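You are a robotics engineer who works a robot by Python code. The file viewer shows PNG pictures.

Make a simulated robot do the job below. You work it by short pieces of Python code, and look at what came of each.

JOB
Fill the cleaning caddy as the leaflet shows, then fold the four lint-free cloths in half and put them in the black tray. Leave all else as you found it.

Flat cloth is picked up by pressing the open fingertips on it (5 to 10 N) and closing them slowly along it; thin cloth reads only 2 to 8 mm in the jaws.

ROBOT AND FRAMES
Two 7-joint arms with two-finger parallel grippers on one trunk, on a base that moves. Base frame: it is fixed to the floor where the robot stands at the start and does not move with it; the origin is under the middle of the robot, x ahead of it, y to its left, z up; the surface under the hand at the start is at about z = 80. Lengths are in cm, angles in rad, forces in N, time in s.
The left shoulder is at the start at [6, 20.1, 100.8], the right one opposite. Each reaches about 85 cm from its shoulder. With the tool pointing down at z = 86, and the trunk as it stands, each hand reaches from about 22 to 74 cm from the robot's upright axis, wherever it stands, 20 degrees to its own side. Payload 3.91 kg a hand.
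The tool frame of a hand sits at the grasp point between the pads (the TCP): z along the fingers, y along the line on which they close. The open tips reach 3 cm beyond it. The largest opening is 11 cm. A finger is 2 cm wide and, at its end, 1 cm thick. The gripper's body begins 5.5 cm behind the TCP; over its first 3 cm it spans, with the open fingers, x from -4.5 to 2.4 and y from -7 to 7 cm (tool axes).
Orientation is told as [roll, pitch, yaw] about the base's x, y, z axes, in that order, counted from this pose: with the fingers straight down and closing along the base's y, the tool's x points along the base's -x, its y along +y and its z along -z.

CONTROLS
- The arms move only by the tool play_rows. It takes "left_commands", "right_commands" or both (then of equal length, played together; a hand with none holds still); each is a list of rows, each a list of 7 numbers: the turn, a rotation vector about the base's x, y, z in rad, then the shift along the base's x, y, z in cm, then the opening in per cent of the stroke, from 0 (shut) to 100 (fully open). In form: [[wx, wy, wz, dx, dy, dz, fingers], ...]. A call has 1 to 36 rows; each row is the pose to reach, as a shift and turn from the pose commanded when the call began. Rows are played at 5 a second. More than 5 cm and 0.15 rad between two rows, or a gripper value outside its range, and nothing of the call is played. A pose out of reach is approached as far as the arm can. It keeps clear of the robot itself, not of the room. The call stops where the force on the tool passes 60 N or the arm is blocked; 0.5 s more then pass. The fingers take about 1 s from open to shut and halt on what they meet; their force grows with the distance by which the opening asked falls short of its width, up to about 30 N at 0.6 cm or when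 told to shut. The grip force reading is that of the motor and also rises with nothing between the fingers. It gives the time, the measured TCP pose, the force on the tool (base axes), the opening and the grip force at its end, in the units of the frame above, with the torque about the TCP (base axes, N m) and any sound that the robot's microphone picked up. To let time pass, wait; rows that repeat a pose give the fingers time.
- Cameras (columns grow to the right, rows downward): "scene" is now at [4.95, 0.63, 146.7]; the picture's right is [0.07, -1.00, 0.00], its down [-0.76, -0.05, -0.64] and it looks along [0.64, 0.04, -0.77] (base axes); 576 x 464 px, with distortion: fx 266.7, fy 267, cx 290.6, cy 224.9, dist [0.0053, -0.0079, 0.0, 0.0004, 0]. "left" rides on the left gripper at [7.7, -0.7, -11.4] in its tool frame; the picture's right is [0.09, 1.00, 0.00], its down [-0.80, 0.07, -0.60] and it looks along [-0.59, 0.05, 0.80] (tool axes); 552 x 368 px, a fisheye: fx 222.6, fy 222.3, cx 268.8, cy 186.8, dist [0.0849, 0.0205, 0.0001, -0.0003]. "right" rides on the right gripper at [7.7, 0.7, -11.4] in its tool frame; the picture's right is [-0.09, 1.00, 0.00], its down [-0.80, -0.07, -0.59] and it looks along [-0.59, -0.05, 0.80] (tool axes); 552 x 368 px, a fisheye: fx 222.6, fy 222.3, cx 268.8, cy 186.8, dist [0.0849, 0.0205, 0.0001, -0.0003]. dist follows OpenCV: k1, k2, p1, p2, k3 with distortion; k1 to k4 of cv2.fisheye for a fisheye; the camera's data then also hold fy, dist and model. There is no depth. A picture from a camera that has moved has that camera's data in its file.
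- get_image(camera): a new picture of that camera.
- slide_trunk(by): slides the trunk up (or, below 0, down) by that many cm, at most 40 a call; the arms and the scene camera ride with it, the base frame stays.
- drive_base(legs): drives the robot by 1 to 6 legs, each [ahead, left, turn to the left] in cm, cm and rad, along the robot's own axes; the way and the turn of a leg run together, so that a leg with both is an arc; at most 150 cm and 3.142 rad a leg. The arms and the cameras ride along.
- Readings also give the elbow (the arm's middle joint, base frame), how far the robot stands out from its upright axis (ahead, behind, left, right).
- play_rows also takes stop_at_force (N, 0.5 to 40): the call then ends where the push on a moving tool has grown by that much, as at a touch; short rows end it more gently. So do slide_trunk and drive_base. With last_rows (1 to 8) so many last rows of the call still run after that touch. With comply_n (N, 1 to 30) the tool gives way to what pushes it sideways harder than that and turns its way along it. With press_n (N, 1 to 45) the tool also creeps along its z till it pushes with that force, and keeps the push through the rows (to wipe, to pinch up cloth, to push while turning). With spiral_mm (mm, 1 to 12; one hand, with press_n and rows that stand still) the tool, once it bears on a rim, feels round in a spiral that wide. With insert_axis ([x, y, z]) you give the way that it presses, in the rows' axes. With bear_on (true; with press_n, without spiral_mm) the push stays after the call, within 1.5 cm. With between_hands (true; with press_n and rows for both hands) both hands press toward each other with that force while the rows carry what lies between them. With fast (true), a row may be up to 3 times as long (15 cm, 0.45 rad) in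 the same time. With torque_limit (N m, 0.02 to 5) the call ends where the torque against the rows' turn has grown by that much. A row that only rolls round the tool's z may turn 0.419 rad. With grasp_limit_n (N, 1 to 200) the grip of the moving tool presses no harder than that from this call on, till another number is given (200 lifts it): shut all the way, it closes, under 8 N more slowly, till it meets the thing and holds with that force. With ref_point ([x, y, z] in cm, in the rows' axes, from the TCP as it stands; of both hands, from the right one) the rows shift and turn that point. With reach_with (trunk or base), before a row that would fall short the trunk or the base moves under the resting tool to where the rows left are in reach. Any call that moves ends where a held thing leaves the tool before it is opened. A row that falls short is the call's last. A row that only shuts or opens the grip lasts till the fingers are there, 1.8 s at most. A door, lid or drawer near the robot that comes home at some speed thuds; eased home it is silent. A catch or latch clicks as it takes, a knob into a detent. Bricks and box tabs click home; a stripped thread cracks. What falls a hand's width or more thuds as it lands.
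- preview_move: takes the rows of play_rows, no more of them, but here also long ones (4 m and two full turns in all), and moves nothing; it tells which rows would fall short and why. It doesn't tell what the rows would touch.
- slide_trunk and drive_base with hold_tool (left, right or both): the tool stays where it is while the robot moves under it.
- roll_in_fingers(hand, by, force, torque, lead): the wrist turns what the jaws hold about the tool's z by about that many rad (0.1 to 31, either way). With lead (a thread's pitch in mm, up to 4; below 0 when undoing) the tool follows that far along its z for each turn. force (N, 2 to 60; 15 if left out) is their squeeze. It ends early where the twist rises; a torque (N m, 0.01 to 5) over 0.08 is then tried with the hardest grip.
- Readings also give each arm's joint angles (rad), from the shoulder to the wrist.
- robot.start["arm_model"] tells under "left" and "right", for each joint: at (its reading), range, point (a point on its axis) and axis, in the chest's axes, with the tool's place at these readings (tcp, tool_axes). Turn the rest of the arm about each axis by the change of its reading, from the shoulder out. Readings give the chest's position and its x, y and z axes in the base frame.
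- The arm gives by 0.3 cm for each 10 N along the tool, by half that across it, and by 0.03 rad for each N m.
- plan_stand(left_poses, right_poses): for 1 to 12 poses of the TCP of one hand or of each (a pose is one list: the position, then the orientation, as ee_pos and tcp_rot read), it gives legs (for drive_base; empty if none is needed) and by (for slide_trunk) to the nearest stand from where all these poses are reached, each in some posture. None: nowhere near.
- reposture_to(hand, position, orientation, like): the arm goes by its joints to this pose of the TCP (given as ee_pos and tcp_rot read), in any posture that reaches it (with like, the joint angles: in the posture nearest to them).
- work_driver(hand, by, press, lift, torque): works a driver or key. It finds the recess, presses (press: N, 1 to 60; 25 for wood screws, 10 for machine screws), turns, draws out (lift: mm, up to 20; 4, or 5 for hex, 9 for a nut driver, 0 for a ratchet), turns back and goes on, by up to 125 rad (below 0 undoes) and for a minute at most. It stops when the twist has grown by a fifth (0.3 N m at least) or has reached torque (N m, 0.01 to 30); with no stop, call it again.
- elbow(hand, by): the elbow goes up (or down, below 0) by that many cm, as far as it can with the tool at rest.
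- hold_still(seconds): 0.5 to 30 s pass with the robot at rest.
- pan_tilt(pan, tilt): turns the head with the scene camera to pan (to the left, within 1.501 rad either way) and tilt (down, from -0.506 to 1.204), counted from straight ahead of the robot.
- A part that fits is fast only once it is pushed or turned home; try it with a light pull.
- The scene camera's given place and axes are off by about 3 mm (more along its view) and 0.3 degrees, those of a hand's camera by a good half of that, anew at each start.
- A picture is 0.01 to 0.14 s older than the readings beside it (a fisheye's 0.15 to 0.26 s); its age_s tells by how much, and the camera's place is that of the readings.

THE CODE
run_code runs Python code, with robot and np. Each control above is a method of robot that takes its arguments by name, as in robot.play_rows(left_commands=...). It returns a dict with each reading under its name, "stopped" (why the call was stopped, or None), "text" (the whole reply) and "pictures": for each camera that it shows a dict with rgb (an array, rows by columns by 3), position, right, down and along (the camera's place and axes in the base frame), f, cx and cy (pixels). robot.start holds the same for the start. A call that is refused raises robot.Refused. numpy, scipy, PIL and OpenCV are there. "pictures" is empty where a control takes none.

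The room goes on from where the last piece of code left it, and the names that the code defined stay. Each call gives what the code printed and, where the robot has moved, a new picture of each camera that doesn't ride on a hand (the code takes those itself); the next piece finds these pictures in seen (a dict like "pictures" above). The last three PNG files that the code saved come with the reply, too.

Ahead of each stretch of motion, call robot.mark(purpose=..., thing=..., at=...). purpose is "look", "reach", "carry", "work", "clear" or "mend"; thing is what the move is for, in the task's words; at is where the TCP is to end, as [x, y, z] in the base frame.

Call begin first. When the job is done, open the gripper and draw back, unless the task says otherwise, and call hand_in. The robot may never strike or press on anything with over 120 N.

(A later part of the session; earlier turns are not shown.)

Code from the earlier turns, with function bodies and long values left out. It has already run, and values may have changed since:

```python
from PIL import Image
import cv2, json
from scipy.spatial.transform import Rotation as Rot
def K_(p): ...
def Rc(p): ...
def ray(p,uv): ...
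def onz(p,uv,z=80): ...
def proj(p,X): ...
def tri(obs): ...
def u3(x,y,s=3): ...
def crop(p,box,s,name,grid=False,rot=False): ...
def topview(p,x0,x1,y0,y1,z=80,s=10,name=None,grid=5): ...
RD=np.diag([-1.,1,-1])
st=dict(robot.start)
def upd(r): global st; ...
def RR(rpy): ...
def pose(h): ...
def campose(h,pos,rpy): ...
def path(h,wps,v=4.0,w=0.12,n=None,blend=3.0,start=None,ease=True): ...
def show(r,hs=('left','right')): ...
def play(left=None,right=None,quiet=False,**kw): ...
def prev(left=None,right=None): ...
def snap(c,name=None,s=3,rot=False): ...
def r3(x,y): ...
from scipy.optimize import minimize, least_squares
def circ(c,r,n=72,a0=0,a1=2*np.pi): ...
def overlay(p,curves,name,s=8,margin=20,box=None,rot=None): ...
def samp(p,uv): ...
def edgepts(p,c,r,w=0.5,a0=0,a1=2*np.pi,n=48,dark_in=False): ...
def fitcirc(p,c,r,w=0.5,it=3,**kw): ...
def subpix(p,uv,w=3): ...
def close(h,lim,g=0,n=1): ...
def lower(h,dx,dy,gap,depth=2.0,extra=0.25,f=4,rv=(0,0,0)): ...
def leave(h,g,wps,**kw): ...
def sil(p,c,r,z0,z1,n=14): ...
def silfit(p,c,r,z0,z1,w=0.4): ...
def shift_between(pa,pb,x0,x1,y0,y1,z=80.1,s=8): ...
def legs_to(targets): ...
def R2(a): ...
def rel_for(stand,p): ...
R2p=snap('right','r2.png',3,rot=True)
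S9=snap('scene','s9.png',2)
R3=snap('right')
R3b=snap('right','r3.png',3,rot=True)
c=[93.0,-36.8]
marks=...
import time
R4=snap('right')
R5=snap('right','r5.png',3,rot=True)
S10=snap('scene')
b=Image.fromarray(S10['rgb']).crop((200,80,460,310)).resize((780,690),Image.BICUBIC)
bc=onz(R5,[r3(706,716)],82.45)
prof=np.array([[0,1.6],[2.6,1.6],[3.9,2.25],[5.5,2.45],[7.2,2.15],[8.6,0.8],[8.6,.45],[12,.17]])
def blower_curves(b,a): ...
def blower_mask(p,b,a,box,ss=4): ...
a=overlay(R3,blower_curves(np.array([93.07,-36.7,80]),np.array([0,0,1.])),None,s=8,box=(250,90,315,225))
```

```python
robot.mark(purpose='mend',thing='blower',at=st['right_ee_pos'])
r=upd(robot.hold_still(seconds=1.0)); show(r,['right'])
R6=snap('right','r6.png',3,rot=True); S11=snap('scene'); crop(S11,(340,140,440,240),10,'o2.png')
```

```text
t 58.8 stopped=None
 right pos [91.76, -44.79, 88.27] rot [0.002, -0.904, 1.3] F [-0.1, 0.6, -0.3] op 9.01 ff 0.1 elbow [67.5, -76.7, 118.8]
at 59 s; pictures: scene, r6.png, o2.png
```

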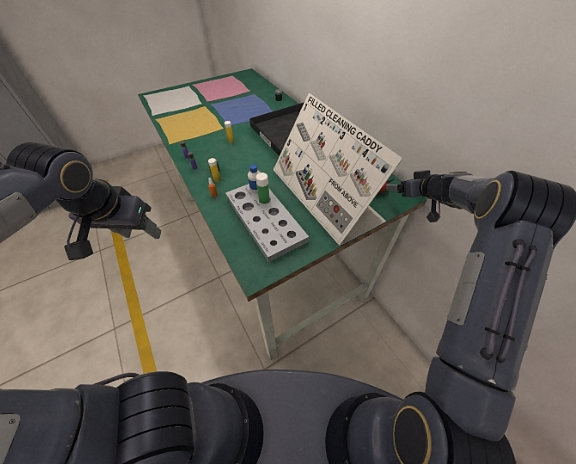

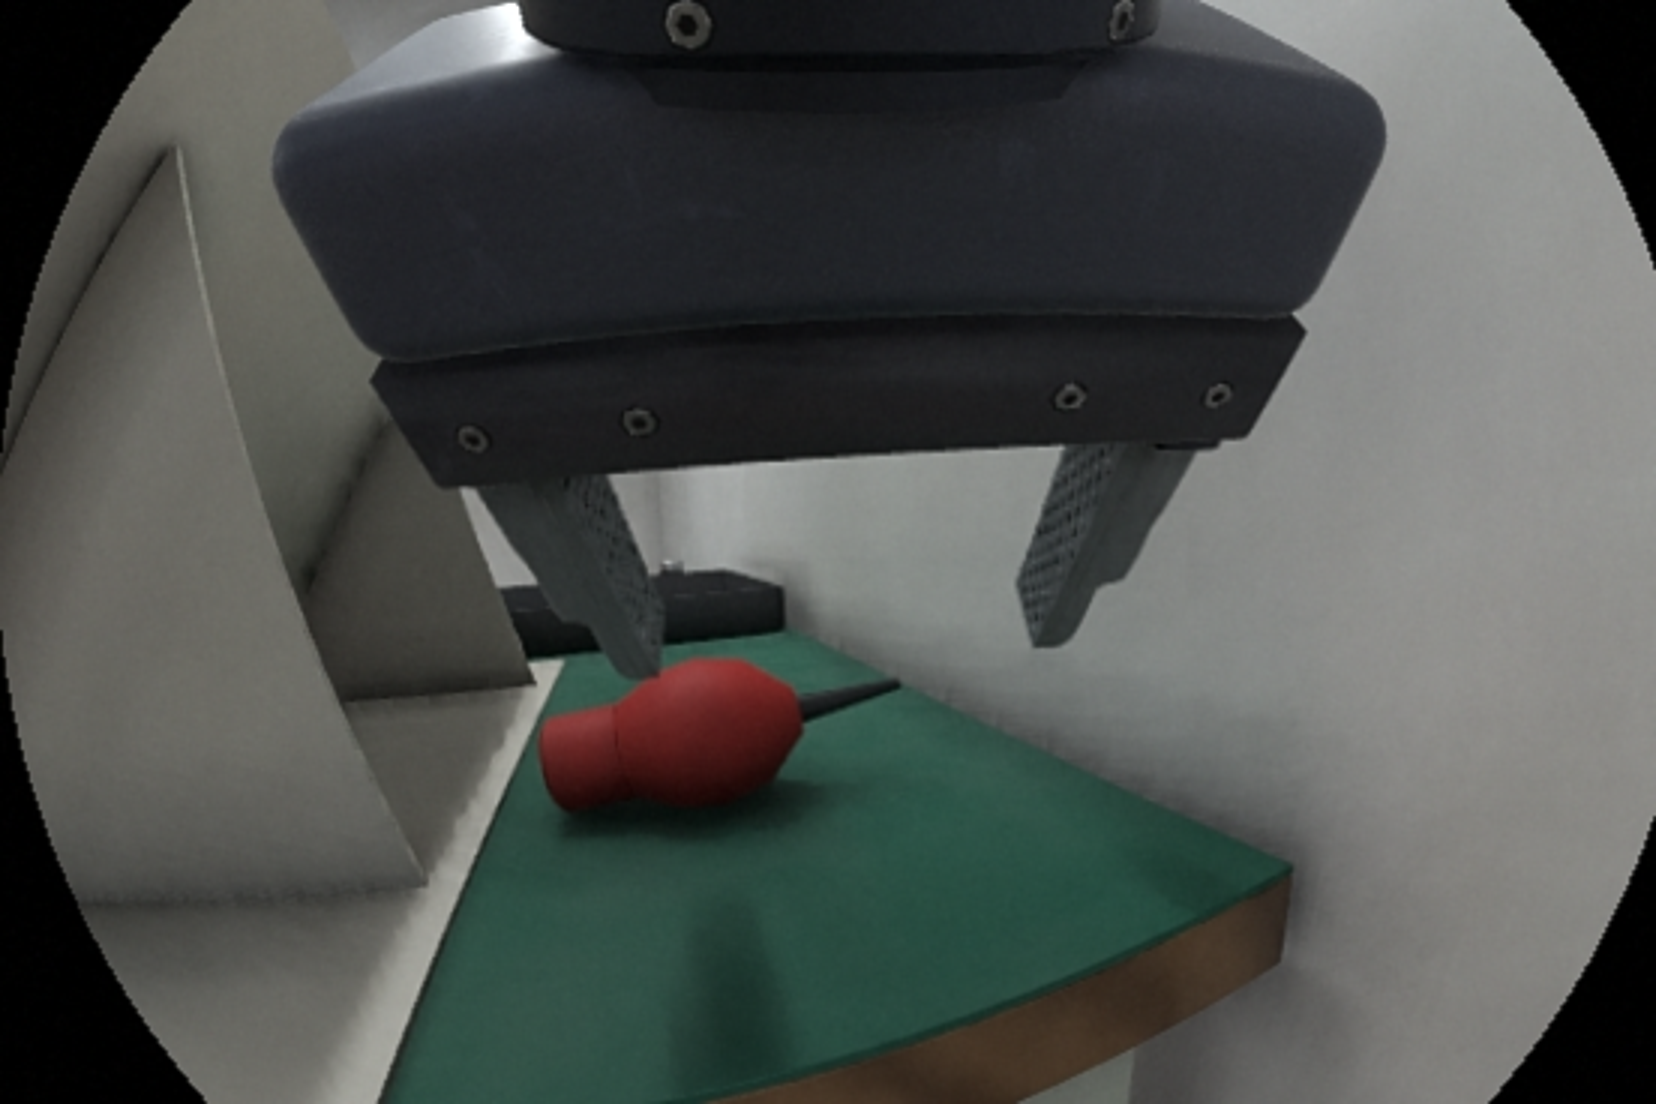

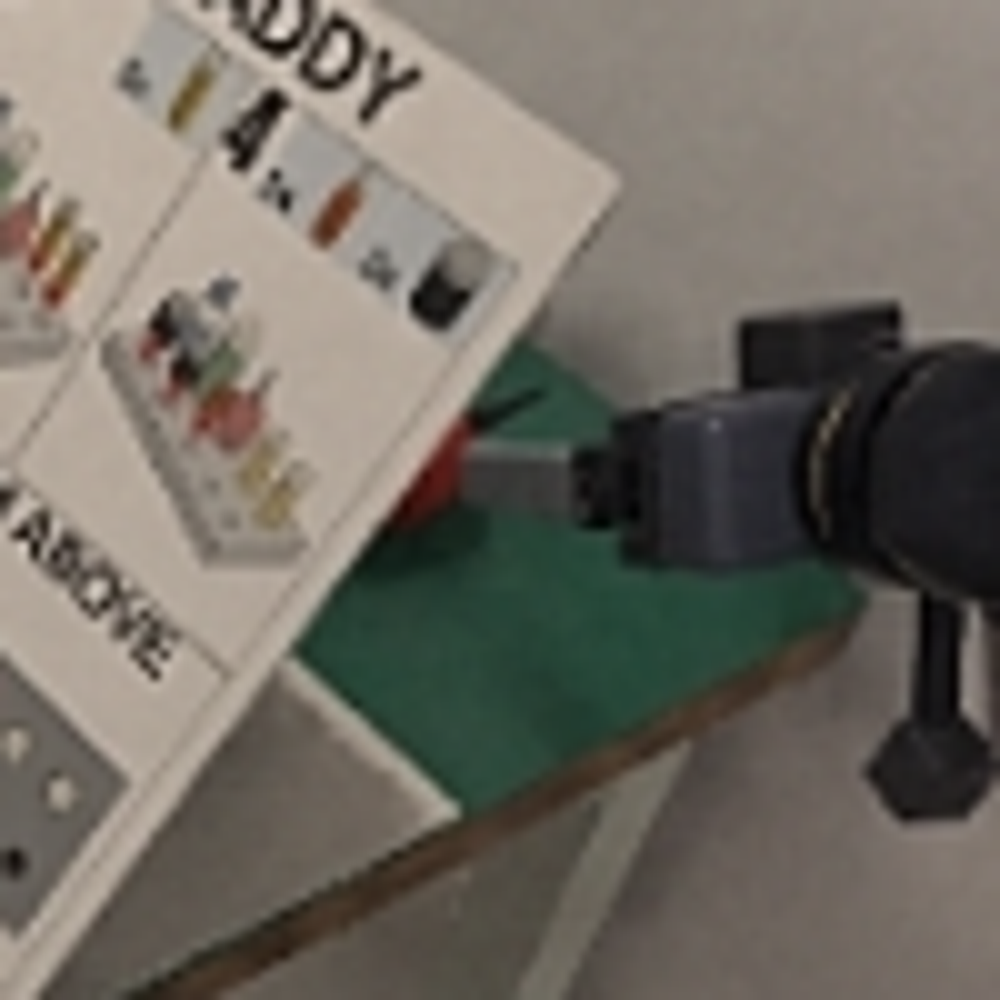

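```python
prof=np.array([[0,1.6],[2.4,1.6],[3.7,2.22],[5.3,2.45],[6.95,2.12],[8.3,0.8],[8.3,.45],[11.7,.17]])
def redscore(p,box,ss=4):
    a=cv2.resize(p['rgb'][box[1]:box[3],box[0]:box[2]].astype(np.float32),None,fx=ss,fy=ss,interpolation=cv2.INTER_LINEAR)
    return np.clip((a[...,0]-a[...,1])/(a.sum(2)+20)/0.12,-1,1)
def bulb_mask(p,b,a,box,ss=4):
    cs=[proj(p,c) for c in blower_curves(b,a)][:6]; m=np.zeros(((box[3]-box[1])*ss,(box[2]-box[0])*ss),np.uint8)
    for i in range(5):
        q=((np.vstack(cs[i:i+2])-box[:2]+.5)*ss-.5); cv2.fillConvexPoly(m,np.round(cv2.convexHull(q.astype(np.float32))*16).astype(np.int32),255,shift=4)
    return m>0
def lying(q,el=0.16):
    a=np.array([np.cos(q[2])*np.cos(el),np.sin(q[2])*np.cos(el),np.sin(el)]); c=np.array([q[0],q[1],80+2.43]); return c-5.3*a,a
box=(240,80,390,165); sc=redscore(R6,box)-0.2
tip=r3(900,684)
def cost(q):
    b,a=lying(q); return -sc[bulb_mask(R6,b,a,box)].sum()/16+3*np.sum((proj(R6,b+11.7*a)-tip)**2)
best=min((minimize(cost,[89.5,-35.5,y0],method='Nelder-Mead',options=dict(initial_simplex=np.array([89.5,-35.5,y0])+np.vstack([np.zeros(3),np.diag([.4,.8,.1])]))) for y0 in(-.4,-.2,0,.2)),key=lambda s:s.fun)
print(best.x,best.fun); b,a=lying(best.x); print(b,a,b+11.7*a)
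print('tip',tri([(R6,tip),(S11,(340+537/10-.5,140+391/10-.5))]))
overlay(R6,blower_curves(b,a),'o.png',s=9,margin=10)
```

```text
[ 89.45561208 -35.82318281  -0.20308346] -2480.8552160261247
[ 84.33083485 -34.7678773   81.5856135 ] [ 0.9669391  -0.19911425  0.15931821] [ 95.64402233 -37.09751399  83.44963652]
tip (array([ 96.29, -36.58,  83.48]), [array([-0.9,  1.2]), array([-0.3,  0.3])])
at 59 s; pictures: o.png
```

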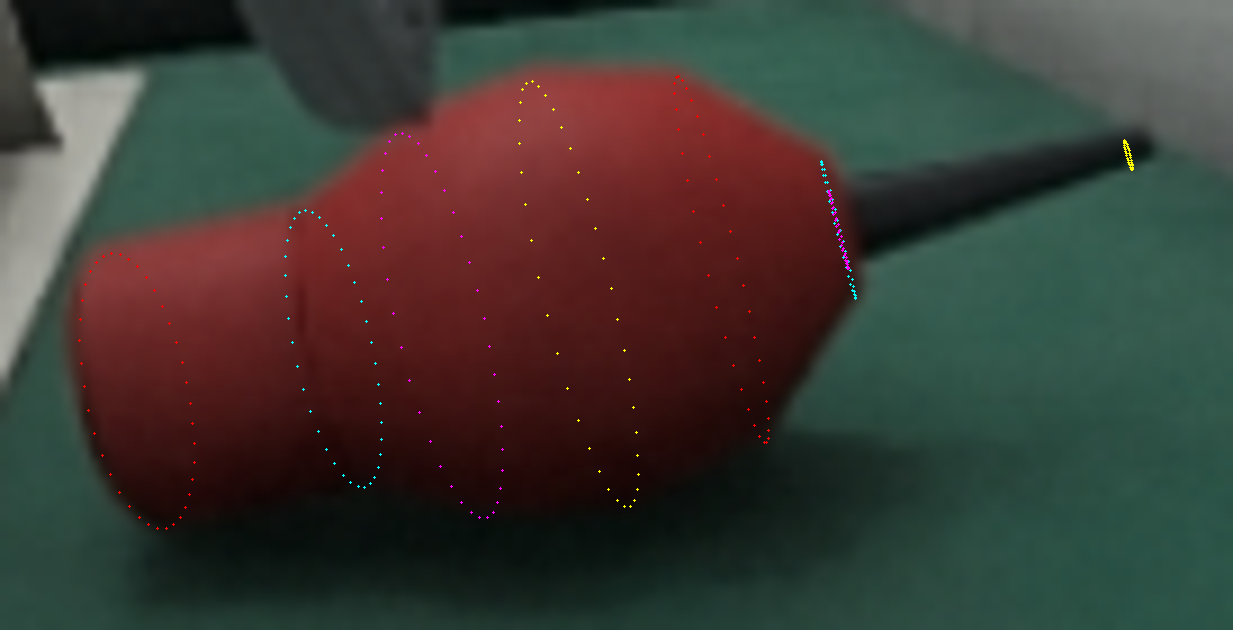

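```python
def handpts(h,P,Q,op=9.):
    s=-1 if h=='left' else 1
    d={'tips':[[x,y*(op/2+1),3] for x in(-1,1) for y in(-1,1)],
       'body':[[x,y,z] for x in(-4.5,2.4) for y in(-7,7) for z in(-5.5,-11)],
       'cam':[[7.7+a,.7*s+b,-11.4+c] for a in(-2,2.5) for b in(-2,2) for c in(-3,1)],
       'wrist':[[5*np.cos(t),5*np.sin(t),z] for t in np.linspace(0,6.28,12) for z in(-15,-24)]}
    return {k:P+Q.apply(np.array(v,float)@RD) for k,v in d.items()}
def sweep(h,rows,start=None):
    P,Q=pose(h) if start is None else start; out={}
    for w in rows:
        for k,v in handpts(h,P+w[3:6],Rot.from_rotvec(w[:3])*Q,w[6]*.11).items(): out.setdefault(k,[]).append(v)
    for k,v in out.items():
        v=np.vstack(v); print('  ',k,'min',v.min(0).round(1),'max',v.max(0).round(1))
Qb=RR([0,0.26,-0.15])
rows=path('right',[([90,-42,91],Rot.from_rotvec((Qb*pose('right')[1].inv()).as_rotvec()*.55)*pose('right')[1],75),([90.3,-36.3,89.5],Qb,75)])
sweep('right',rows)
stand2=(48,-85,1.15)
legs,tr=legs_to([stand2]); print(legs,tr.round(1))
x=robot.plan_stand(right_poses=[[90.3,-36.3,89.5,0,0.26,-0.15],[90,-36.3,84.1,0,0.26,-0.15]]); print(x['text'])
```

```text
tips min [ 86.9 -45.9  85.6] max [ 97.6 -31.   89.4]
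   body min [ 81.4 -56.3  89.9] max [ 98.4 -29.2 103.9]
   cam min [ 78.1 -61.7  87.3] max [ 89.4 -32.6 106. ]
   wrist min [ 80.6 -65.6  94.3] max [101.2 -32.1 115.2]
[[13.56, -20.19, 0.164]] [[ 23.8 -87.2   1. ]
 [ 27.9 -87.1   1. ]
 [ 31.9 -86.9   1. ]
 [ 35.9 -86.6   1.1]
 [ 40.  -86.2   1.1]
 [ 44.  -85.6   1.1]
 [ 48.  -85.    1.2]]
legs: [[15.0, -7.5, 0.0], [0.0, 0.0, 0.524]]
by: 0.0
at 59 s; pictures: scene
```

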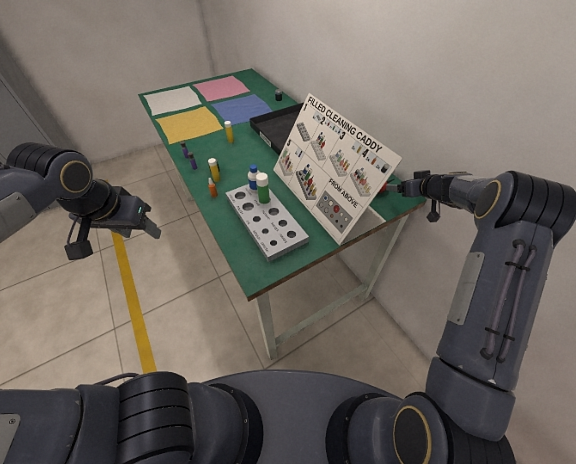

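```python
robot.mark(purpose='mend',thing='blower',at=[90.3,-36.3,89.5])
r=upd(robot.drive_base(legs=legs,hold_tool='right')); show(r); print(r['robot x, y, heading'],r['stands out'],r['right_joint angles'])
Qm=Rot.from_rotvec((Qb*pose('right')[1].inv()).as_rotvec()*.55)*pose('right')[1]
rows=path('right',[([92.3,-42,91.5],Qm,75),([90.3,-36.3,89.5],Qb,75)])
sweep('right',rows); print(len(rows)); prev(right=rows)
```

```text
t 64.2 stopped=None
 left pos [32.16, -36.32, 103.97] rot [-0.005, -0.298, 1.154] F [0.5, 0.2, -0.3] op 5.43 ff 0.0 elbow [12.1, -67.4, 128.1]
 right pos [91.5, -44.91, 88.37] rot [-0.007, -0.897, 1.309] F [-0.2, 0.4, -0.1] op 9.01 ff 0.0 elbow [80.7, -73.1, 129.0]
[47.88, -85.06, 1.149] [58.0, 29.0, 47.0, 31.0] [-0.262, 0.588, -0.525, 2.084, 2.616, 0.443, -2.923]
   tips min [ 86.9 -45.9  85.7] max [ 97.6 -31.   89.9]
   body min [ 81.9 -56.4  90.1] max [ 98.9 -29.2 104.4]
   cam min [ 80.  -61.9  87.5] max [ 89.3 -32.6 106. ]
   wrist min [ 81.2 -65.6  94.5] max [101.2 -32.1 115.7]
17
every row is in reach
at 64 s; pictures: scene
```

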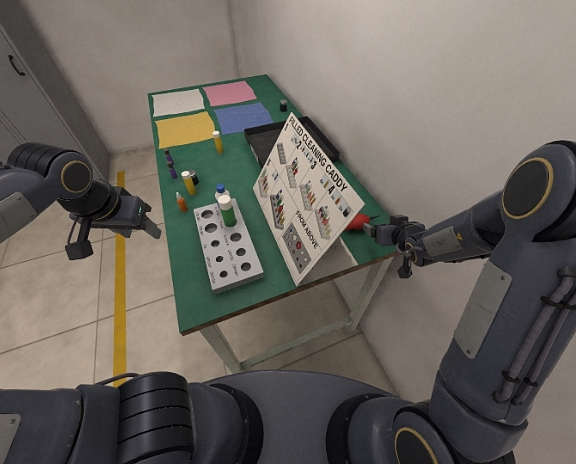

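```python
x=robot.preview_move(right_commands=np.round(rows,4).tolist()); print({k:v for k,v in x.items() if k!='pictures'})
AM=robot.start['arm_model']
def fk(h,q,chest=None):
    m=AM[h]; R=np.eye(3); t=np.zeros(3); pts=[]
    for p,a,d in zip(m['point'],m['axis'],np.array(q)-m['at']):
        p=np.array(p); pts.append(R@p+t); Ri=Rot.from_rotvec(np.array(a)/np.linalg.norm(a)*d).as_matrix()
        t=t+R@(p-Ri@p); R=R@Ri
    C=np.array(st['chest axes']).T if chest is None else chest[1]; c0=np.array(st['chest position']) if chest is None else chest[0]
    T=C@R@np.array(m['tool_axes']).T
    return C@(R@np.array(m['tcp'])+t)+c0, Rot.from_matrix(T@RD), np.array(pts)@C.T+c0
p,Q,pts=fk('right',st['right_joint angles']); print(p.round(1),Q.as_euler('xyz').round(2),pts.round(1))
def ik(h,q0,P,Q,chest=None,wq=0.3):
    lo,hi=np.array(AM[h]['range']).T
    def f(q):
        p,R,_=fk(h,q,chest); return np.r_[p-P,(R*Q.inv()).as_rotvec()*30,wq*(q-q0)]
    s=least_squares(f,np.clip(q0,lo+.021,hi-.021),bounds=(lo+.02,hi-.02)); return s.x,np.linalg.norm(s.fun[:6])
q=np.array(st['right_joint angles']); P0,Q0=pose('right')
for w in rows:
    q,e=ik('right',q,P0+w[3:6],Rot.from_rotvec(w[:3])*Q0); print(q.round(2),round(e,2),fk('right',q)[2][3].round(0))
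S12=snap('scene'); crop(S12,(320,190,420,270),10,'o.png')
```

```text
{'stopped': None, 'text': 'every row is in reach', 'every row is in reach': ''}
[ 91.4 -45.1  88.5] [-0.01 -0.9   1.31] [[ 63.6 -85.4  85.8]
 [ 68.6 -87.7 100.9]
 [ 72.2 -83.3 109.3]
 [ 80.6 -73.2 129. ]
 [ 82.7 -69.2 120.1]
 [ 87.2 -60.5 101.2]
 [ 88.6 -55.3  96.9]]
[-0.28  0.58 -0.52  2.06  2.65  0.37 -2.89] 0.0 [ 80. -73. 129.]
[-0.3   0.57 -0.5   2.02  2.7   0.24 -2.83] 0.0 [ 80. -74. 129.]
[-0.31  0.56 -0.49  1.97  2.75  0.11 -2.77] 0.0 [ 80. -74. 130.]
[-0.32  0.56 -0.48  1.92  2.81 -0.02 -2.72] 0.0 [ 80. -74. 130.]
[-0.32  0.56 -0.46  1.86  2.84 -0.14 -2.66] 0.0 [ 80. -74. 130.]
[-0.31  0.57 -0.43  1.8   2.84 -0.27 -2.57] 0.0 [ 80. -74. 130.]
[-0.27  0.57 -0.37  1.73  2.84 -0.4  -2.48] 0.0 [ 80. -74. 129.]
[-0.23  0.59 -0.31  1.66  2.84 -0.52 -2.4 ] 0.0 [ 81. -73. 129.]
[-0.18  0.61 -0.24  1.58  2.84 -0.64 -2.31] 0.0 [ 82. -73. 128.]
[-0.13  0.64 -0.17  1.5   2.84 -0.75 -2.23] 0.0 [ 83. -72. 127.]
[-0.08  0.69 -0.1   1.41  2.84 -0.85 -2.14] 0.0 [ 84. -71. 126.]
[-0.03  0.74 -0.03  1.33  2.84 -0.95 -2.06] 0.0 [ 85. -70. 125.]
[ 0.01  0.79  0.04  1.24  2.84 -1.05 -1.97] 0.0 [ 86. -69. 123.]
[ 0.05  0.84  0.1   1.14  2.84 -1.14 -1.89] 0.0 [ 87. -68. 122.]
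[ 0.09  0.9   0.17  1.05  2.84 -1.23 -1.81] 0.0 [ 88. -67. 120.]
[ 0.11  0.95  0.21  0.98  2.84 -1.3  -1.75] 0.0 [ 88. -67. 118.]
[ 0.12  0.97  0.23  0.95  2.84 -1.33 -1.72] 0.0 [ 89. -66. 118.]
at 64 s; pictures: scene, o.png
```

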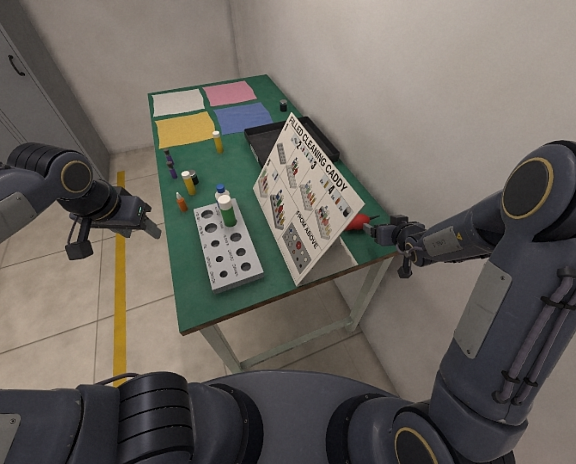

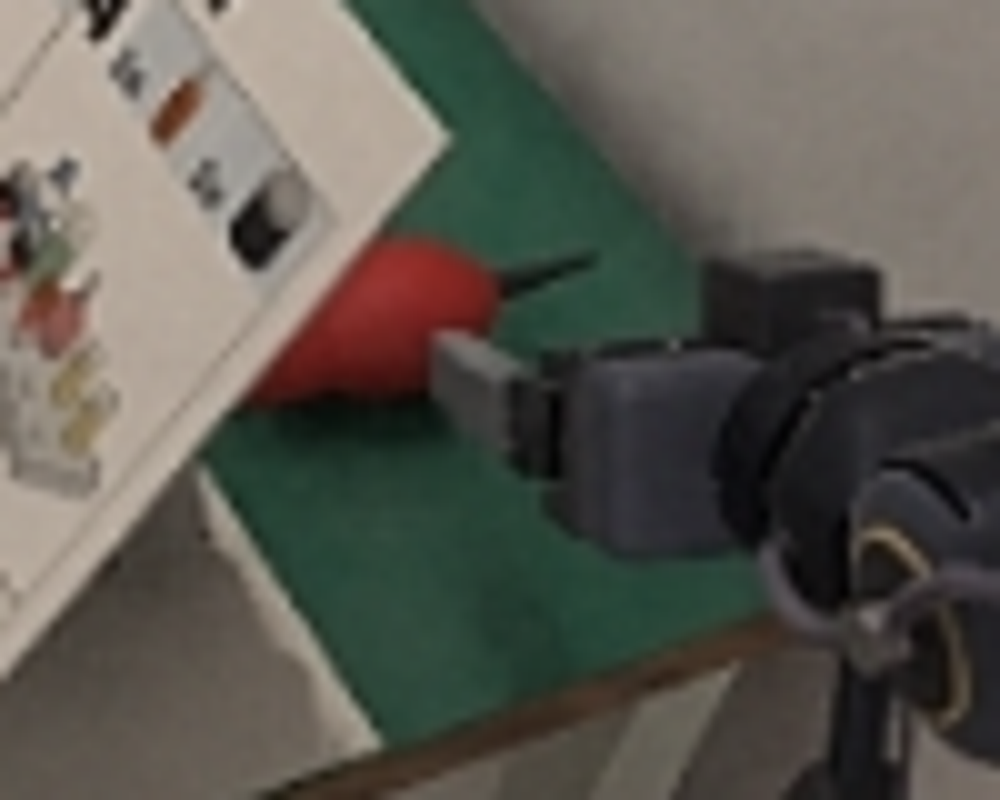

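```python
Qa=Rot.from_rotvec((Qb*Q0.inv()).as_rotvec()*.86)*Q0
rows=path('right',[([92.3,-42,91.5],Qm,75),([90.6,-37.5,90.5],Qa,75)])
sweep('right',rows); prev(right=rows)
r=play(right=rows); print(r['right_joint angles'])
R7=snap('right','r7.png',3,rot=True)
```

```text
tips min [ 86.9 -45.9  85.7] max [ 97.6 -32.1  89.9]
   body min [ 81.9 -56.4  90.1] max [ 98.9 -30.9 104.4]
   cam min [ 80.  -61.9  87.5] max [ 89.3 -36.1 106.2]
   wrist min [ 81.2 -65.6  94.5] max [ 98.3 -34.  115.8]
every row is in reach
t 67.7 stopped=None
 right pos [90.6, -37.54, 90.49] rot [0.105, 0.113, 0.052] F [-0.2, 0.5, 0.2] op 8.4 ff 0.1 elbow [90.2, -69.6, 119.7]
 right joints allow a turn about the tool's z of: [4.887, -1.396]
[0.202, 0.869, 0.419, 1.148, 2.58, -1.197, -1.754]
at 68 s; pictures: scene, r7.png
```

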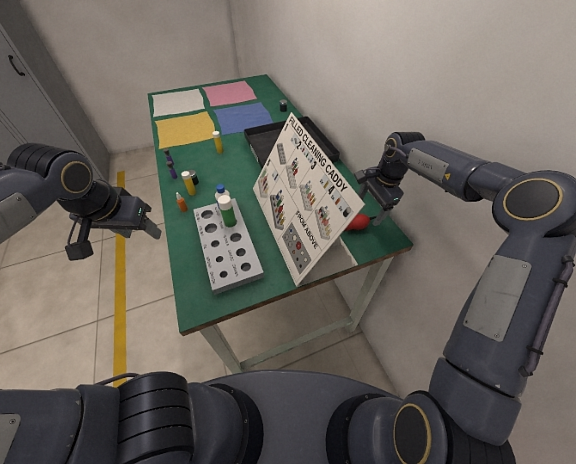

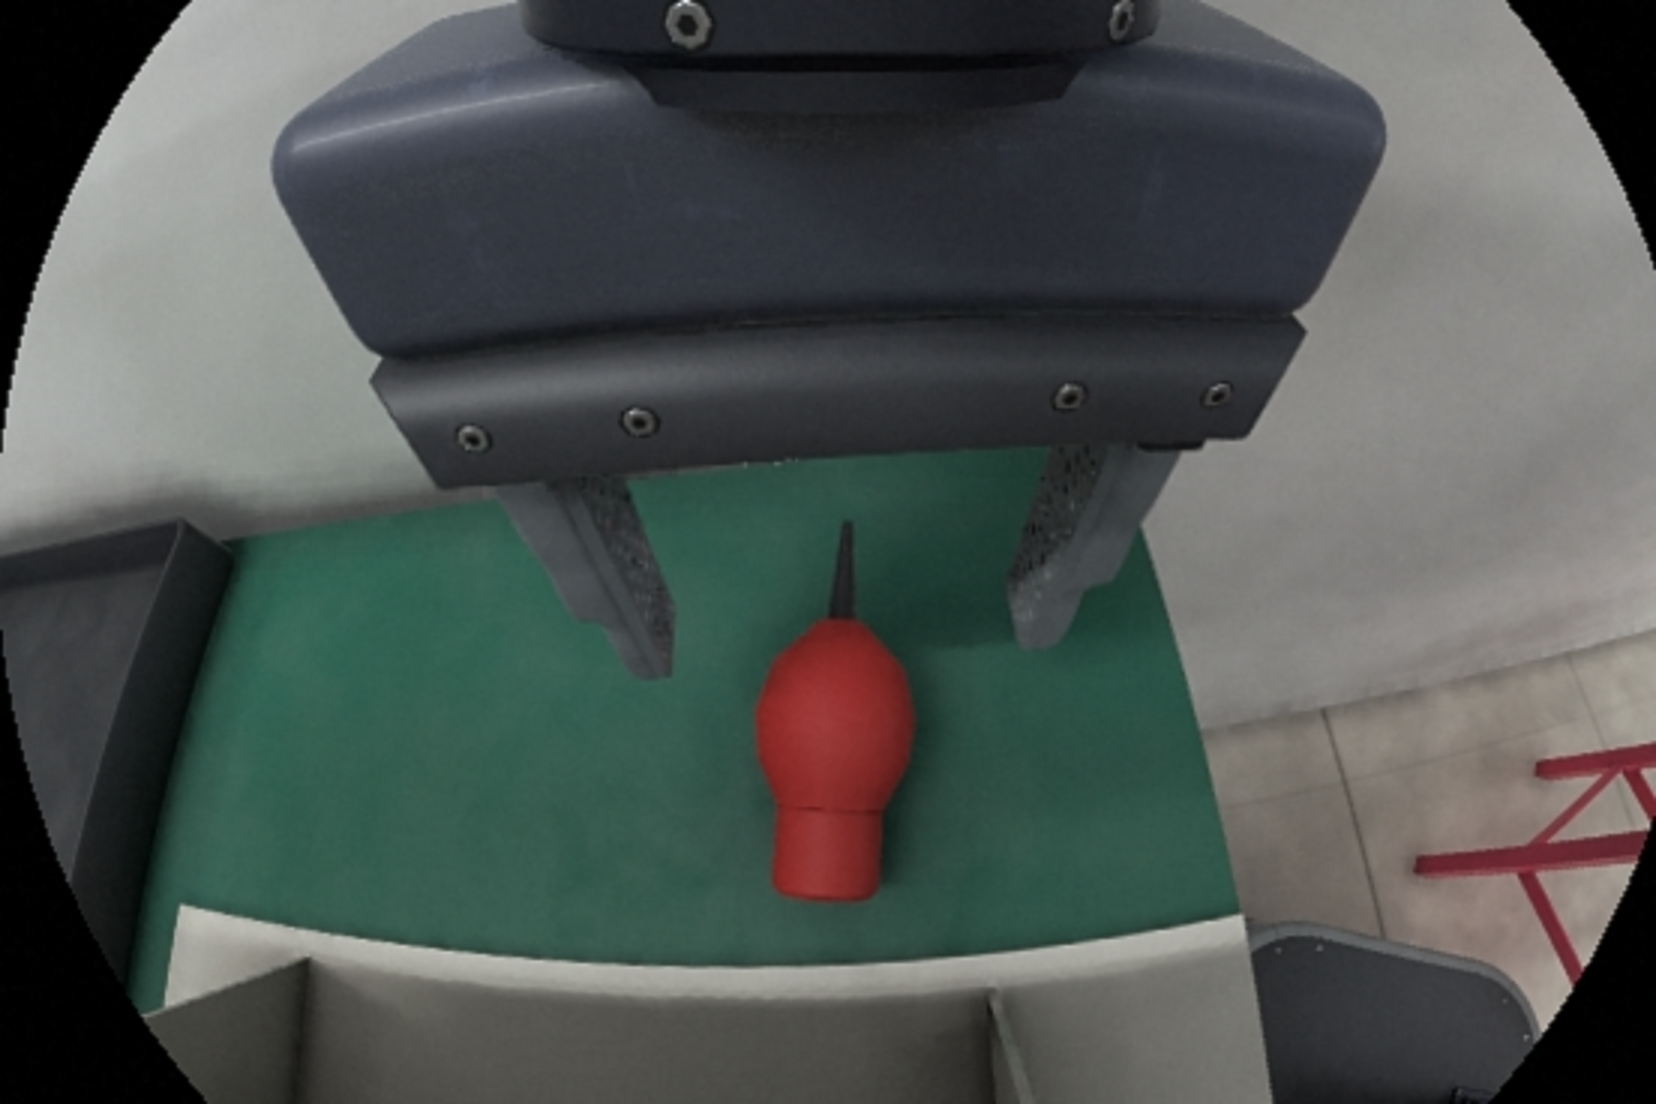

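```python
prof=np.array([[0,1.6],[2.5,1.6],[3.8,2.24],[5.5,2.5],[7.15,2.16],[8.55,0.82],[8.55,.45],[12.0,.17]])
def lying(q,el=0.165,dz=0):
    a=np.array([np.cos(q[2])*np.cos(el),np.sin(q[2])*np.cos(el),np.sin(el)]); c=np.array([q[0],q[1],80+2.47+dz]); return c-5.5*a,a
box7=(235,55,315,200); sc7=redscore(R7,box7)-0.2; tip7=r3(847,521)
def cost7(q):
    b,a=lying(q); return -sc7[bulb_mask(R7,b,a,box7)].sum()/16+3*np.sum((proj(R7,b+12*a)-tip7)**2)
s=minimize(cost7,[89.5,-36,-.15],method='Nelder-Mead',options=dict(initial_simplex=np.array([89.5,-36,-.15])+np.vstack([np.zeros(3),np.diag([.4,.4,.1])])))
print(s.x); b,a=lying(s.x); print(b,a)
print('tip',tri([(R6,tip),(R7,tip7)]),b+12*a)
A=overlay(R7,blower_curves(b,a),None,s=7,margin=10); B=overlay(R6,blower_curves(b,a),None,s=7,margin=10)
W=Image.new('RGB',(A.width+B.width,max(A.height,B.height))); W.paste(A,(0,0)); W.paste(B,(A.width,0)); W.save('o.png')
```

```text
[ 89.7286824  -36.47525608  -0.11994217]
[ 84.34235921 -35.82609281  81.56661218] [ 0.97933149 -0.11802969  0.16425233]
tip (array([ 95.96, -37.22,  83.58]), [array([-0.5,  0.3]), array([ 0.1, -0.6])]) [ 96.09433707 -37.24244903  83.53764015]
at 68 s; pictures: o.png
```

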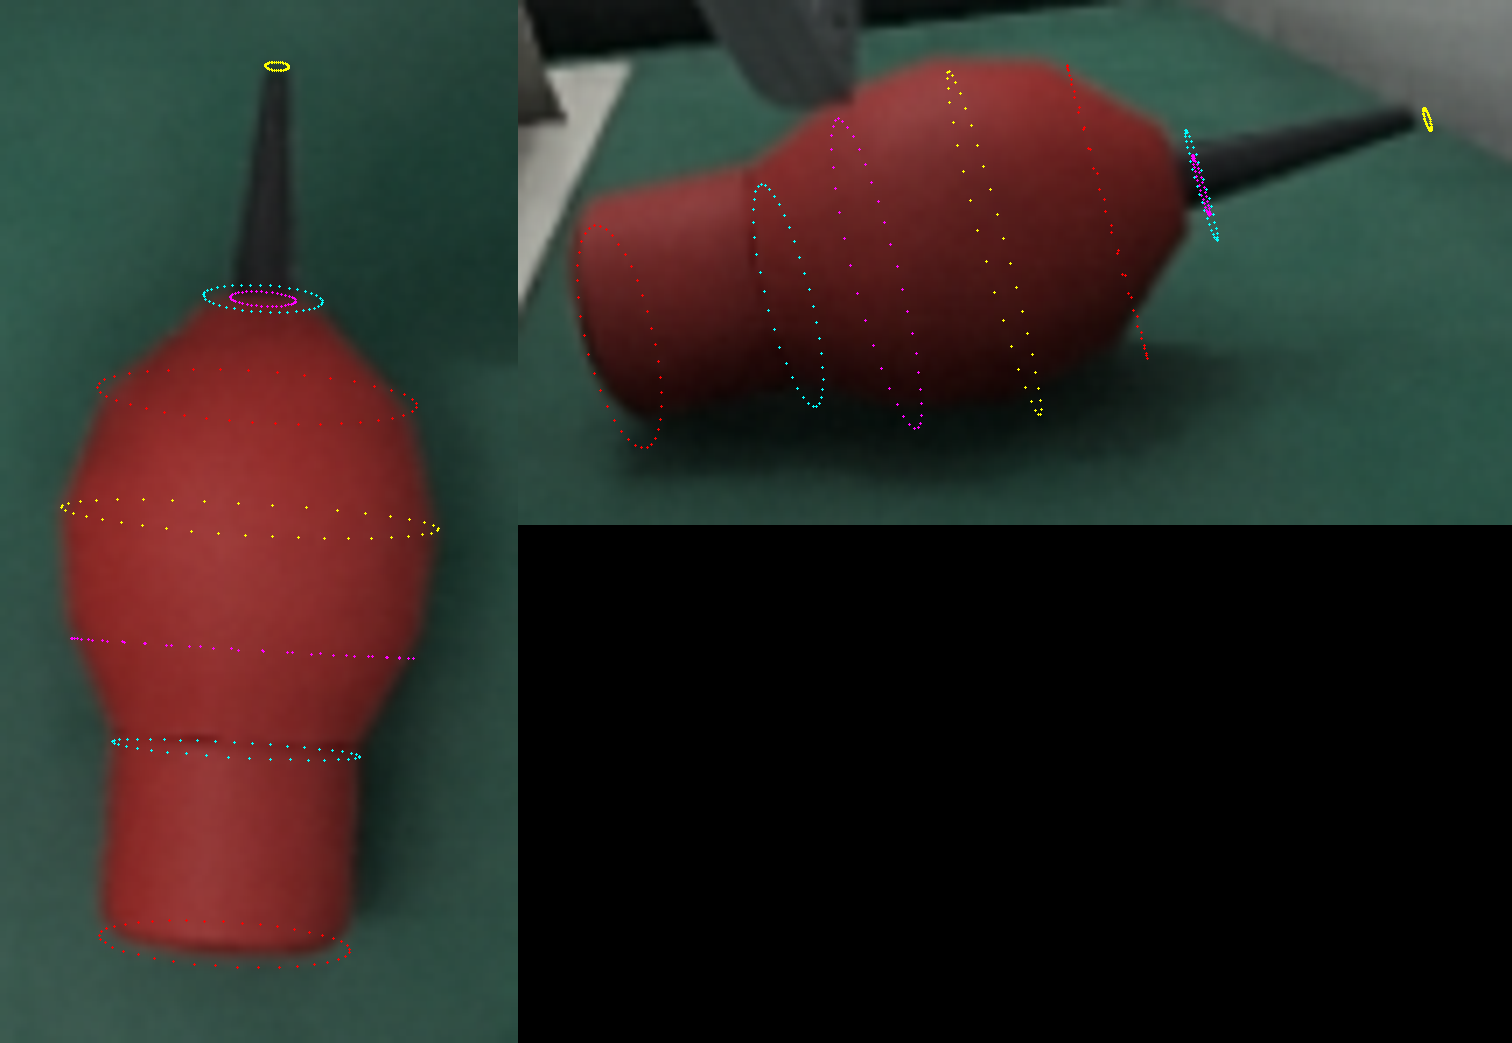

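```python
Qb=RR([0,0.26,-0.12])
rows=path('right',[([90.1,-36.5,87.3],Qb,72),([90.08,-36.5,84.15],Qb,66)],v=2,w=0.08,blend=1.5)
sweep('right',rows); prev(right=rows)
robot.mark(purpose='reach',thing='blower',at=[90.08,-36.5,84.15])
r=play(right=rows); print(r['right_joint angles'])
R8=snap('right'); overlay(R8,blower_curves(b,a),'o.png',s=5,margin=45)
```

```text
tips min [ 87.8 -42.2  81. ] max [ 91.2 -31.5  87.6]
   body min [ 88.3 -45.4  88.3] max [ 98.1 -29.4 101.8]
   cam min [ 81.8 -40.2  95.7] max [ 88.6 -33.  105.8]
   wrist min [ 87.6 -44.4  97.4] max [101.  -32.1 114.5]
every row is in reach
t 69.5 stopped=None
 right pos [90.13, -36.45, 84.09] rot [-0.004, 0.262, -0.129] F [-0.1, 0.6, 0.2] op 7.41 ff 0.1 elbow [92.9, -67.2, 112.5]
 right joints allow a turn about the tool's z of: [4.712, -1.571]
[0.307, 1.091, 0.597, 0.997, 2.494, -1.297, -1.599]
at 70 s; pictures: scene, o.png
```

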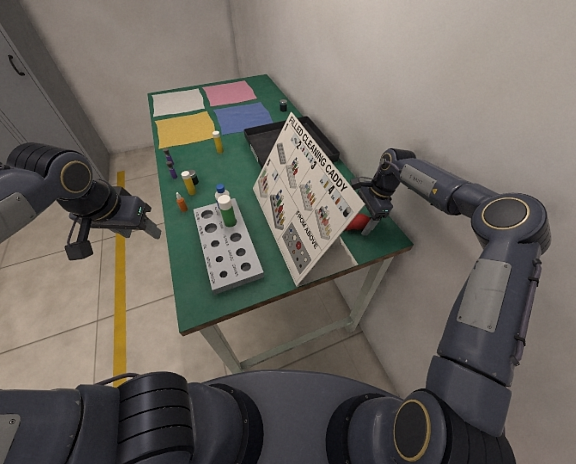

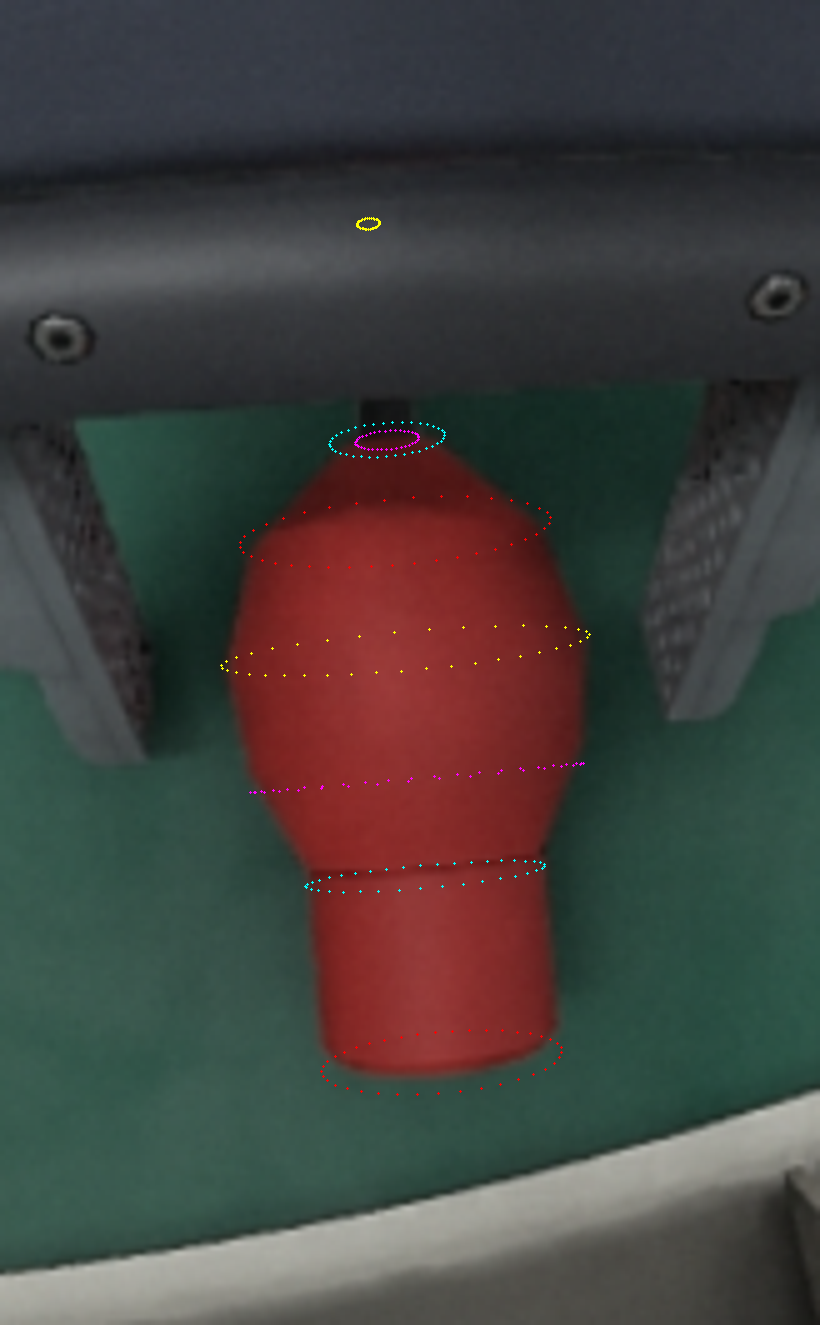

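```python
r=close('right',15)
R9=snap('right'); Pg,Qg=pose('right')
b=np.array([89.65,-36.45,82.48])-5.42*a
overlay(R9,blower_curves(b,a),'o.png',s=5,margin=45)
ax_tool=Qg.inv().apply(a); foot_tool=Qg.inv().apply(b-Pg)
def upright(ax_tool,yaw):
    """hand orientation with this yaw that stands the held axis upright"""
    s=least_squares(lambda q:RR([q[0],q[1],yaw]).apply(ax_tool)[:2],[0,-1.0]); return RR([s.x[0],s.x[1],yaw])
Qt=upright(ax_tool,1.15); print(Qt.as_euler('xyz'),Qt.apply(foot_tool))
Qm=Rot.from_rotvec((Qt*Qg.inv()).as_rotvec()*.4)*Qg
rows=path('right',[([89.8,-37.5,90],Qg,None),([91.5,-48,97],Qm,None),([91.5,-61,103],Qt,None)])
sweep('right',rows); print(len(rows)); prev(right=rows)
for w in rows[::2]:
    c=handpts('right',Pg+w[3:6],Rot.from_rotvec(w[:3])*Qg)['cam']; print(c[np.argmin(c[:,0])].round(1),end=' ')
```

```text
t 71.3 stopped=None
 right pos [90.1, -36.49, 84.13] rot [-0.004, 0.26, -0.124] F [0.0, 0.8, 0.2] op 4.83 ff 14.3 elbow [92.9, -67.2, 112.5]
 right joints allow a turn about the tool's z of: [4.712, -1.571]
[ 0.00570749 -1.14577729  1.15      ] [ 0.63399342  1.41822805 -6.1364367 ]
   tips min [ 88.1 -59.3  83. ] max [ 93.9 -35.6 102.7]
   body min [ 80.4 -73.9  90.3] max [ 98.  -29.8 112.4]
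   cam min [ 77.7 -77.4  97.7] max [ 88.5 -33.2 109.3]
   wrist min [ 77.5 -83.7  99.4] max [100.9 -32.4 121.4]
19
every row is in reach
[ 82.7 -37.2  98.9] [ 81.9 -40.5 103.1] [ 80.6 -42.1 104.1] [ 79.2 -48.6 108.4] [ 78.2 -54.5 107.8] [ 77.7 -59.8 106.2] [ 77.9 -64.9 104.4] [ 79.  -69.6 102.4] [ 80.8 -73.8 100.6] [ 82.  -75.8  99.7]
at 71 s; pictures: scene, o.png
```

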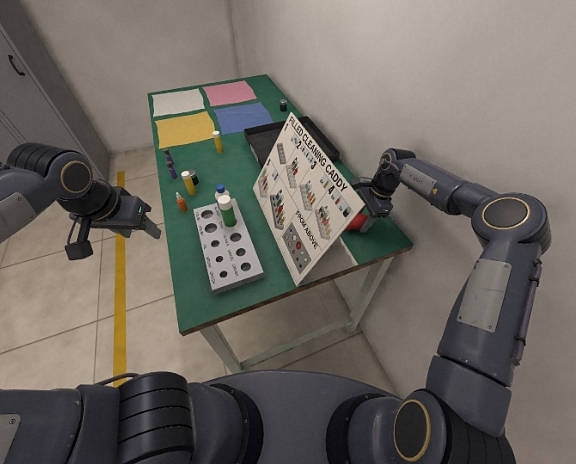

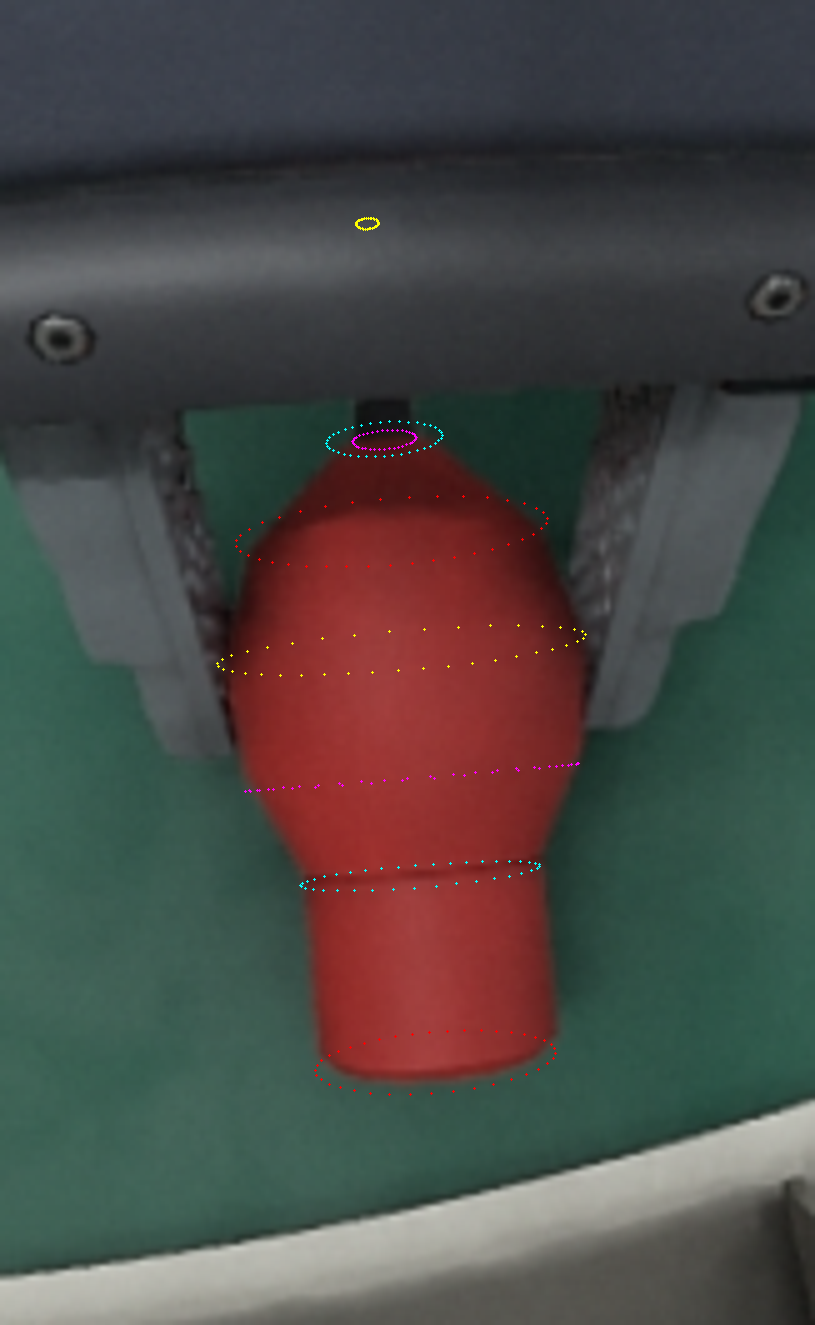

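```python
LE=np.array([[62.8+15.2*t,y,80.5+26.2*t] for t in np.linspace(0,1,30) for y in np.linspace(-49.2,-7,30)]+[[81.5-6.5*t,-41.5,80.5+20.5*t] for t in np.linspace(0,1,20)])
def leafdist(h,rows):
    P,Q=pose(h); m={}
    for w in rows:
        for k,v in handpts(h,P+w[3:6],Rot.from_rotvec(w[:3])*Q,5).items(): m[k]=min(m.get(k,99),np.linalg.norm(v[:,None]-LE[None],axis=2).min().round(1))
    return m
def simik(h,rows,j5max=None):
    q=np.array(st[h+'_joint angles']); P0,Q0=pose(h); old=AM[h]['range'][4][1]
    if j5max: AM[h]['range'][4][1]=j5max
    for w in rows:
        q,e=ik(h,q,P0+w[3:6],Rot.from_rotvec(w[:3])*Q0); print(q.round(2),round(e,2),fk(h,q)[2][3].round(0))
    AM[h]['range'][4][1]=old
sl=lambda A,B,f:Rot.from_rotvec((B*A.inv()).as_rotvec()*f)*A
rows=path('right',[([90.5,-37.2,88.5],sl(Qg,Qt,.08),None),([93,-44,91],sl(Qg,Qt,.45),None),([93,-52,94.5],sl(Qg,Qt,.8),None),([91.5,-61,102],Qt,None)])
sweep('right',rows); print(leafdist('right',rows),len(rows)); prev(right=rows); simik('right',rows,2.55)
print('foot z',[round((Pg+w[3:6]+(Rot.from_rotvec(w[:3])*Qg).apply(foot_tool))[2],1) for w in rows])
```

```text
tips min [ 88.6 -59.3  82.9] max [ 95.4 -35.6 101.7]
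   body min [ 80.7 -73.9  90.3] max [ 98.7 -29.9 110.7]
   cam min [ 79.2 -77.4  93.4] max [ 88.  -33.8 104.2]
   wrist min [ 78.2 -83.7  99.6] max [100.2 -32.6 116.3]
{'tips': np.float64(7.5), 'body': np.float64(7.1), 'cam': np.float64(3.7), 'wrist': np.float64(6.8)} 17
every row is in reach
[ 0.3   1.04  0.6   1.04  2.47 -1.29 -1.61] 0.0 [ 93. -68. 114.]
[ 0.3   0.95  0.6   1.13  2.42 -1.24 -1.63] 0.0 [ 93. -69. 116.]
[ 0.32  0.88  0.6   1.25  2.36 -1.16 -1.65] 0.0 [ 93. -71. 118.]
[ 0.34  0.81  0.59  1.36  2.29 -1.07 -1.66] 0.0 [ 92. -73. 120.]
[ 0.36  0.75  0.59  1.47  2.22 -0.98 -1.67] 0.0 [ 92. -74. 121.]
[ 0.37  0.68  0.57  1.58  2.14 -0.89 -1.66] 0.0 [ 92. -76. 123.]
[ 0.39  0.62  0.56  1.68  2.05 -0.8  -1.65] 0.0 [ 91. -78. 124.]
[ 0.4   0.55  0.53  1.79  1.94 -0.71 -1.61] 0.0 [ 90. -79. 125.]
[ 0.41  0.48  0.51  1.89  1.79 -0.62 -1.54] 0.0 [ 89. -81. 127.]
[ 0.43  0.42  0.49  2.    1.6  -0.54 -1.44] 0.0 [ 88. -83. 128.]
[ 0.47  0.36  0.5   2.09  1.36 -0.48 -1.28] 0.01 [ 88. -84. 129.]
[ 0.57  0.31  0.55  2.18  1.07 -0.46 -1.11] 0.01 [ 87. -86. 129.]
[ 0.7   0.25  0.63  2.27  0.77 -0.45 -0.93] 0.01 [ 86. -88. 130.]
[ 0.86  0.11  0.7   2.37  0.4  -0.39 -0.65] 0.01 [ 83. -91. 131.]
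[ 0.8  -0.07  0.51  2.45 -0.2  -0.37 -0.13] 0.02 [ 77. -93. 133.]
[ 0.7  -0.17  0.32  2.49 -0.59 -0.4   0.15] 0.01 [ 74. -95. 133.]
[ 0.66 -0.23  0.23  2.51 -0.75 -0.42  0.26] 0.01 [ 73. -96. 133.]
foot z [np.float64(83.3), np.float64(85.1), np.float64(85.4), np.float64(85.4), np.float64(85.5), np.float64(85.5), np.float64(85.6), np.float64(85.9), np.float64(86.3), np.float64(86.7), np.float64(87.2), np.float64(87.7), np.float64(88.7), np.float64(90.8), np.float64(93.2), np.float64(95.0), np.float64(95.9)]
at 71 s; pictures: scene
```

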